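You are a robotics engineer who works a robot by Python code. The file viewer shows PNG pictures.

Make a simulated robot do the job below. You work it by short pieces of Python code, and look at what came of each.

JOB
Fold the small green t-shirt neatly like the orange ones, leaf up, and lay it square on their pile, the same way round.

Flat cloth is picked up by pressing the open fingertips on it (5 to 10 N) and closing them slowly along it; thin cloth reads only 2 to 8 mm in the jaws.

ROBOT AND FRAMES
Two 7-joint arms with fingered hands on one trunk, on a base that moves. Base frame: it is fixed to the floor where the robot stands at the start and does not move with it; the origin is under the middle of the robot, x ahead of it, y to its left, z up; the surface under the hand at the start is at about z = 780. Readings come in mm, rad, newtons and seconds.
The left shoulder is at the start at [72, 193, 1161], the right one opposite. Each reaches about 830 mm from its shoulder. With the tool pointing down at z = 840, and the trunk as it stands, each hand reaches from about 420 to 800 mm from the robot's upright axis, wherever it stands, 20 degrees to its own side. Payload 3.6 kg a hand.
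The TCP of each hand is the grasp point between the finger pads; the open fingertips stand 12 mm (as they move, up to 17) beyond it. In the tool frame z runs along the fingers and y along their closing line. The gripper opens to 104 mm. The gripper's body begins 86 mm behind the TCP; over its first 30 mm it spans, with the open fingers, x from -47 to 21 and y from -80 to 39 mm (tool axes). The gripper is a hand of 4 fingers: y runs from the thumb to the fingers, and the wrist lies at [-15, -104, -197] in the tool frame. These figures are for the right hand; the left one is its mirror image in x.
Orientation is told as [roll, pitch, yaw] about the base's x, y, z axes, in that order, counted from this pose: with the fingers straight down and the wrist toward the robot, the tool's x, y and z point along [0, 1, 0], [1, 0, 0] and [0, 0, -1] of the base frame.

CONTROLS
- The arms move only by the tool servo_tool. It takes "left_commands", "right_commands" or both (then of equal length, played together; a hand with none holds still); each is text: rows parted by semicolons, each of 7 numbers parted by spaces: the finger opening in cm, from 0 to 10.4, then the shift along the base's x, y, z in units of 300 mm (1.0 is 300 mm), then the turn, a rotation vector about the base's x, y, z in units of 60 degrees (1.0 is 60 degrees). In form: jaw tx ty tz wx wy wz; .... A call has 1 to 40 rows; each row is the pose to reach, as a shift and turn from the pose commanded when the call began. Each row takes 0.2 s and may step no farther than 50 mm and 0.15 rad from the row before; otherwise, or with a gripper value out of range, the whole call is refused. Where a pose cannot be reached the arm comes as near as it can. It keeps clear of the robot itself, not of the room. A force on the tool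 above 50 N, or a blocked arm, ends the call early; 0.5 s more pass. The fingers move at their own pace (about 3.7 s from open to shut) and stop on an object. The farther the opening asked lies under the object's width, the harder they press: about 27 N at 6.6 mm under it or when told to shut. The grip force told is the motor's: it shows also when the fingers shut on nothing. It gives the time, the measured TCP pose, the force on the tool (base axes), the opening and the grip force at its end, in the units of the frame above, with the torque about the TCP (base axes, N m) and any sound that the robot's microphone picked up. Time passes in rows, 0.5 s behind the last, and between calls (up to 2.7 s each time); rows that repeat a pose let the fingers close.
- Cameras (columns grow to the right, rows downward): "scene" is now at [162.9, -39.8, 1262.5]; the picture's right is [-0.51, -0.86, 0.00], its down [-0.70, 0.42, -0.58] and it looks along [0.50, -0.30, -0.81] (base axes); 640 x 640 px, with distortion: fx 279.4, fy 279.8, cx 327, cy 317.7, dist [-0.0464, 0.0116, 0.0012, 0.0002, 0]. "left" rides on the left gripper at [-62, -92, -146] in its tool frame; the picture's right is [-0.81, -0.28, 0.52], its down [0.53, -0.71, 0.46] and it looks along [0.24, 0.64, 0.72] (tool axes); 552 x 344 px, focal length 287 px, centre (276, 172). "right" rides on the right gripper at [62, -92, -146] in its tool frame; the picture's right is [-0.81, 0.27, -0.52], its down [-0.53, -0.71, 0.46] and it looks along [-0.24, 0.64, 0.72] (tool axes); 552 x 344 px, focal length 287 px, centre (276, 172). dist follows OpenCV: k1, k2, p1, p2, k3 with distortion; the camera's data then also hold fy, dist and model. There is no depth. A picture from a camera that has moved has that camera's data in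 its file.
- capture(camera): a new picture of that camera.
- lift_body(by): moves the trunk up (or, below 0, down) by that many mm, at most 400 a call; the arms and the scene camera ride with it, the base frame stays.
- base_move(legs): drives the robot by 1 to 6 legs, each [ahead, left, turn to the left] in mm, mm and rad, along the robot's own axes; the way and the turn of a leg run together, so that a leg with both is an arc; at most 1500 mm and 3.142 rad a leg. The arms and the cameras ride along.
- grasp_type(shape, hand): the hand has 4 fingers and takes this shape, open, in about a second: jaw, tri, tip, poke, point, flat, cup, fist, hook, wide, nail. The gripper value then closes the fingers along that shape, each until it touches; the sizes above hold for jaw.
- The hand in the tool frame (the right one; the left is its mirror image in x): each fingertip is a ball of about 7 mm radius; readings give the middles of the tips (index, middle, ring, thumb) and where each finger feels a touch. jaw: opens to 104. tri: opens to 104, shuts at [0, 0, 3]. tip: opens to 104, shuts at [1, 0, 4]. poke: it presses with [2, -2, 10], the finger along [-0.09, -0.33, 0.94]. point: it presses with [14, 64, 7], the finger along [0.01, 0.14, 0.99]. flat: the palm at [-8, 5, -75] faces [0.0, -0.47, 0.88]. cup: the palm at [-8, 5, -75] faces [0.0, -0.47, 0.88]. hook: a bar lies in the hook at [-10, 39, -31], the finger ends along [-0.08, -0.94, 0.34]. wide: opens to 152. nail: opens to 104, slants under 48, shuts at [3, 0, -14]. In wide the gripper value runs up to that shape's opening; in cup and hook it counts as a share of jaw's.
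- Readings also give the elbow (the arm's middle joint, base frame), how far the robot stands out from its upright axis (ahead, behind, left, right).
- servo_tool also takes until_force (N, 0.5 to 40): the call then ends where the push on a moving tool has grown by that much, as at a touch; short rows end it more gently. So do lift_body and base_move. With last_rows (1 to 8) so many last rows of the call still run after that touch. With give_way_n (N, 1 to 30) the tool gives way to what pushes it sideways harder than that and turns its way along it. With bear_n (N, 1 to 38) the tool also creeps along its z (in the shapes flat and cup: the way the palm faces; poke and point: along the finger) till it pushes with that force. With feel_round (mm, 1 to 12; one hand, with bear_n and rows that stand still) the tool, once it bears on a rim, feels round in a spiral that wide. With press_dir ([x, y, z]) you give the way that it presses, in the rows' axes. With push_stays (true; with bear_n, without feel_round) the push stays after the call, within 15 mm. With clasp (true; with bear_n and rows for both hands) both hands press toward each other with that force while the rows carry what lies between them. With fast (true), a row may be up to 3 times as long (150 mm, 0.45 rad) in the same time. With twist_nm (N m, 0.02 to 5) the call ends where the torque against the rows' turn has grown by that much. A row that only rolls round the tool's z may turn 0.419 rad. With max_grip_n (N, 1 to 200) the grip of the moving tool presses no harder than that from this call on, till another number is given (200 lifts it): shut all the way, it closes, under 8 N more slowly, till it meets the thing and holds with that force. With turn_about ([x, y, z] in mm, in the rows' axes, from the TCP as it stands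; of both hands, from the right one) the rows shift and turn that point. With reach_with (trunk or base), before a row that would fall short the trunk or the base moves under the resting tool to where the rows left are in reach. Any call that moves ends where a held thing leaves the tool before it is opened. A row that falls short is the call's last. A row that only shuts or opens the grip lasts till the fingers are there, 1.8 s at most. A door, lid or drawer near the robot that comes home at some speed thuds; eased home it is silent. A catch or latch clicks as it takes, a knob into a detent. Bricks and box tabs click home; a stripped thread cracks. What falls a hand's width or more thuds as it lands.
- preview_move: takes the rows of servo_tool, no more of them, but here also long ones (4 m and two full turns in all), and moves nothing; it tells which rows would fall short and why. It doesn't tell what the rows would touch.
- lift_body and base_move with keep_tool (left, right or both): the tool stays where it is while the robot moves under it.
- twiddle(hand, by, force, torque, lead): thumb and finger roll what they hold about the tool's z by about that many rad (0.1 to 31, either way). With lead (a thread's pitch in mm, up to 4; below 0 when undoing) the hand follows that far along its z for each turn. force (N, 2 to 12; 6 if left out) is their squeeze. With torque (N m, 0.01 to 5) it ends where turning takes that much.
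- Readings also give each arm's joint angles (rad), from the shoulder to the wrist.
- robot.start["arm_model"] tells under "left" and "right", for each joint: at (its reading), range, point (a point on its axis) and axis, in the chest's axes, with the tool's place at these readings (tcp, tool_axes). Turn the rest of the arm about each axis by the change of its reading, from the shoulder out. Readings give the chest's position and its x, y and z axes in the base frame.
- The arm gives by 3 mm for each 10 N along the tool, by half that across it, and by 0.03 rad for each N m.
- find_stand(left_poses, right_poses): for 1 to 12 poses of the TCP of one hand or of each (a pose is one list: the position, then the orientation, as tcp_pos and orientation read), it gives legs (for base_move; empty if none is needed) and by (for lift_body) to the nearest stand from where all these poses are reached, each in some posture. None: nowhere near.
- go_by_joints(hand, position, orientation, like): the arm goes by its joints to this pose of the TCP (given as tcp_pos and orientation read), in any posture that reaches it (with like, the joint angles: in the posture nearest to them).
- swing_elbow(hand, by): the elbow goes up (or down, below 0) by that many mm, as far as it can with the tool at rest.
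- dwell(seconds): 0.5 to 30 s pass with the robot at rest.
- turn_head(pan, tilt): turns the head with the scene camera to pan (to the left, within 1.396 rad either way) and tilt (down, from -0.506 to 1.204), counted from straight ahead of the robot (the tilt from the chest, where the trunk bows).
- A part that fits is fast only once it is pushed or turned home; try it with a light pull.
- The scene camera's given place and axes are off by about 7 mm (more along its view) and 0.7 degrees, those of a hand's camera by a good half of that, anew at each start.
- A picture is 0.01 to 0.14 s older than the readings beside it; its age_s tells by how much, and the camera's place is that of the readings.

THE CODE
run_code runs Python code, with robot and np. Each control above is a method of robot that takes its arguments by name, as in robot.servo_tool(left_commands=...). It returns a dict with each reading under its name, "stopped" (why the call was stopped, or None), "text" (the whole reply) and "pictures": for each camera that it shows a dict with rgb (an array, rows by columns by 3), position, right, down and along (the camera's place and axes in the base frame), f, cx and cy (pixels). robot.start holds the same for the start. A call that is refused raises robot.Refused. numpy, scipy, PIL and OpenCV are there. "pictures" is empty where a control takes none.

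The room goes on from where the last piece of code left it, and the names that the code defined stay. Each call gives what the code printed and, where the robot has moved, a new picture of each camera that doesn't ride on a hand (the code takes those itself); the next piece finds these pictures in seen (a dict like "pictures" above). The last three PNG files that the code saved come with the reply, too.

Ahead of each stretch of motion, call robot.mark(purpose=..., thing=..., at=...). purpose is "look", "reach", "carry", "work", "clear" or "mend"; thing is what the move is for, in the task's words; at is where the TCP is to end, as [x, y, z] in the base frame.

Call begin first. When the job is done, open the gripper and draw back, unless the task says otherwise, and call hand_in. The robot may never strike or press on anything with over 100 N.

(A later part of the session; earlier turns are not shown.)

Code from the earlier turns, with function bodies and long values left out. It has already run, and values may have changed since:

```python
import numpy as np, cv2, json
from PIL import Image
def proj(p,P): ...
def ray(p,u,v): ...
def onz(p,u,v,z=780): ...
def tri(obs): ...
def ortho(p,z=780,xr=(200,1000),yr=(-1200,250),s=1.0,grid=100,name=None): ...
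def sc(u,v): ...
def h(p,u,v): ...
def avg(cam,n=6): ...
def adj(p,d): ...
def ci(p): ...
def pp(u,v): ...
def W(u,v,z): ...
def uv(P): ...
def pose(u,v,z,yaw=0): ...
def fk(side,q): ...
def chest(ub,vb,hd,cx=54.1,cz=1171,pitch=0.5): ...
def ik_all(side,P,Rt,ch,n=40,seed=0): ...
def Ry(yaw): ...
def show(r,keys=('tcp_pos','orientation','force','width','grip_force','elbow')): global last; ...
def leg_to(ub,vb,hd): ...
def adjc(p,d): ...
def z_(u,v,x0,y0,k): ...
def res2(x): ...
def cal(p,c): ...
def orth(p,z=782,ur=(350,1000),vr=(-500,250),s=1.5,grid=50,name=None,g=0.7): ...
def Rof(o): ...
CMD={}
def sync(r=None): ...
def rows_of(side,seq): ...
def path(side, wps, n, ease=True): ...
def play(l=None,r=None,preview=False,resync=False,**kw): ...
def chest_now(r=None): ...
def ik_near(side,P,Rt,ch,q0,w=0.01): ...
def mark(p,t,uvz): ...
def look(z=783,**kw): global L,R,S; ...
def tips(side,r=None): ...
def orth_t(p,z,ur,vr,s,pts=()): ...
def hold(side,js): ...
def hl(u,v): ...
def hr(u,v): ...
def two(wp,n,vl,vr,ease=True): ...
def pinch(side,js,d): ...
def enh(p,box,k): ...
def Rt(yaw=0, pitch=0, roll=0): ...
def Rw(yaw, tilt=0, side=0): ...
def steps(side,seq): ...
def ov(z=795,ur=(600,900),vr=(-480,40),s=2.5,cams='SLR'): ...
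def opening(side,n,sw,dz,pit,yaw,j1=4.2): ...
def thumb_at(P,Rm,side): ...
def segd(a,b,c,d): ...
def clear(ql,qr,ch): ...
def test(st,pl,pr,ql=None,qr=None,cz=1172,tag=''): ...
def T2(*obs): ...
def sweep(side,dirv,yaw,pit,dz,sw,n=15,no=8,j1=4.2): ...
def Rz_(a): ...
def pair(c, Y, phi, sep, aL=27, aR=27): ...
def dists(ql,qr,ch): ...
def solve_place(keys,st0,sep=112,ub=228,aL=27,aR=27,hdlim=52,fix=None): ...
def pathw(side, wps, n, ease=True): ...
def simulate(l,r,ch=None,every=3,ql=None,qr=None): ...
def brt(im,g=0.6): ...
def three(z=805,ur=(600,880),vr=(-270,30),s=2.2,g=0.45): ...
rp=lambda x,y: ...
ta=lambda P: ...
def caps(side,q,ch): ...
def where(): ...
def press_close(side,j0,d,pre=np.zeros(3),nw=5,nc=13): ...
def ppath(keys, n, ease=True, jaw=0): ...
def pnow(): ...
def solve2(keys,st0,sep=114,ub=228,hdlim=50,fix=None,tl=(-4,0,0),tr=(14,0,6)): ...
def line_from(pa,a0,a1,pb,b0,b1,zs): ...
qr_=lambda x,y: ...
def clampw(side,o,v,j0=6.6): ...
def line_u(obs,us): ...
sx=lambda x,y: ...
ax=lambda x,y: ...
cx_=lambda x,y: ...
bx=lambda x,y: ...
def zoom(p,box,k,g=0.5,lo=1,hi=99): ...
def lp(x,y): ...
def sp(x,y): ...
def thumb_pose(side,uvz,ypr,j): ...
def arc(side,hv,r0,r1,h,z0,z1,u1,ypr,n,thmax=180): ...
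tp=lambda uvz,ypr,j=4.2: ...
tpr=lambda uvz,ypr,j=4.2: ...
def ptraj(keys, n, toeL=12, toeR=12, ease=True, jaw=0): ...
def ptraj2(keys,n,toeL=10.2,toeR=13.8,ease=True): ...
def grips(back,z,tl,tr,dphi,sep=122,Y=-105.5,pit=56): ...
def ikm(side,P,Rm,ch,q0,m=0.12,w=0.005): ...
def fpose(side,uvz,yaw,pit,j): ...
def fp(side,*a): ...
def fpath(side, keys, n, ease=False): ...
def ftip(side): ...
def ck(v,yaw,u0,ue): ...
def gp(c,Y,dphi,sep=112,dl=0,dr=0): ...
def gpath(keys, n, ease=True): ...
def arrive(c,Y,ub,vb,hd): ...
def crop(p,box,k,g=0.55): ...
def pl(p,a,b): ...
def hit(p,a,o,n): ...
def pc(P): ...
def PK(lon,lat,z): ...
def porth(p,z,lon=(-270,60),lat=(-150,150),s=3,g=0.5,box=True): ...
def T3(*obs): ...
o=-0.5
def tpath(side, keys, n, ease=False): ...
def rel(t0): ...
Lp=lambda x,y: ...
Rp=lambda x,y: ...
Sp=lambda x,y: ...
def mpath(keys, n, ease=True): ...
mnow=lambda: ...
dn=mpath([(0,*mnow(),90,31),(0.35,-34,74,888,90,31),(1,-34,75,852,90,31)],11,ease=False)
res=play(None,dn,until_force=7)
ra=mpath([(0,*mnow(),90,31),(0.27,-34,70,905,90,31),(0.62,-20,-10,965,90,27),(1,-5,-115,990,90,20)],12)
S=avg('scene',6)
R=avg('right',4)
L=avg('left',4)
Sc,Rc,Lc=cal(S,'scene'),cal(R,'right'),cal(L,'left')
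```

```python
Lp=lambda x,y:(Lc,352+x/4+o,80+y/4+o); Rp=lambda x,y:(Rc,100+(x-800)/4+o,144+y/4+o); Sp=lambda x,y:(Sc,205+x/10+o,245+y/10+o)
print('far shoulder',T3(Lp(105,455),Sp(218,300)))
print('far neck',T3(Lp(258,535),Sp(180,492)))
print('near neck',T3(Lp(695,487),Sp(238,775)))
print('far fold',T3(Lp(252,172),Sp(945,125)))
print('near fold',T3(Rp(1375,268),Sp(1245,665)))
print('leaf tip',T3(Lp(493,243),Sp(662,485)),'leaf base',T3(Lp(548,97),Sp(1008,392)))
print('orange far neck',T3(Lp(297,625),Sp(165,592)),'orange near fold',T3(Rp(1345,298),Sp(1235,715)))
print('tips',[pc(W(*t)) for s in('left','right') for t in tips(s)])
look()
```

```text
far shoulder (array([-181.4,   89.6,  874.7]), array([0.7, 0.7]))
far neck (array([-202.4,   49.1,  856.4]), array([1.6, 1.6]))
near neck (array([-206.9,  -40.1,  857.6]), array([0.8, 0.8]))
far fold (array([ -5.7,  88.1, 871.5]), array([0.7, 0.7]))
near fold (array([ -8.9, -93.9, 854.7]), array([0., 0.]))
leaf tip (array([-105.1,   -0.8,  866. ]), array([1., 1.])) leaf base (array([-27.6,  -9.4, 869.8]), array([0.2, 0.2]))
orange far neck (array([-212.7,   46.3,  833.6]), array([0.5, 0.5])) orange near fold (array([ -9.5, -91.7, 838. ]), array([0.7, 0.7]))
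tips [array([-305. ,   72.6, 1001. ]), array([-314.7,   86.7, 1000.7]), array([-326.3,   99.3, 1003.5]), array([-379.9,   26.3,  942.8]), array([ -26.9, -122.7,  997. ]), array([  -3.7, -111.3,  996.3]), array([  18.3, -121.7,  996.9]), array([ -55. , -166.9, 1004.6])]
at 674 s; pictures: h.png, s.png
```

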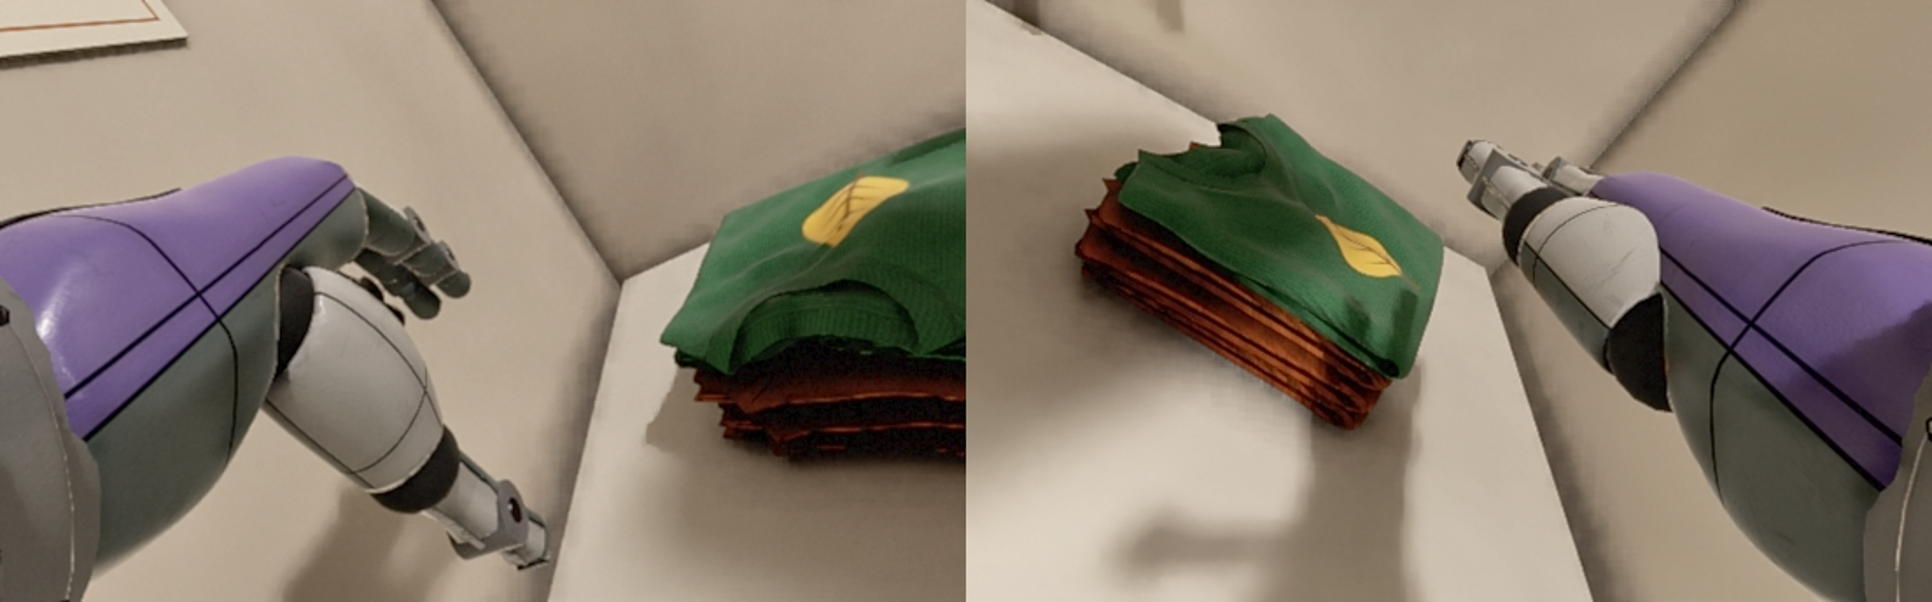

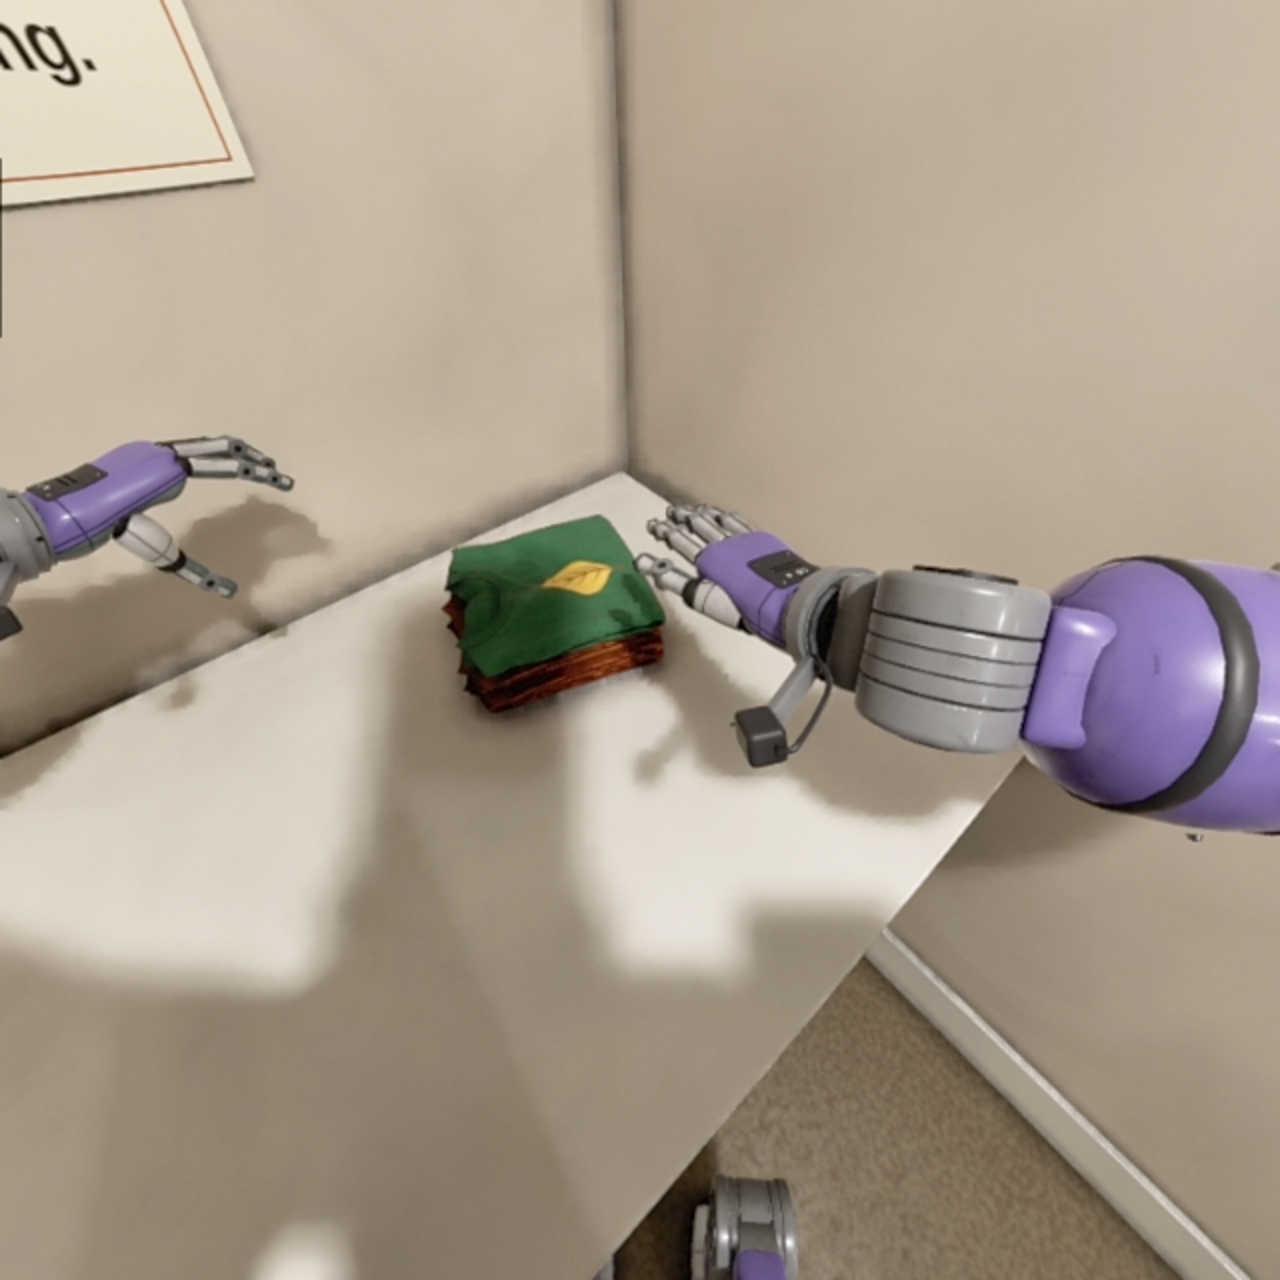

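Request:
hand_in()

```text
Handed in.
```

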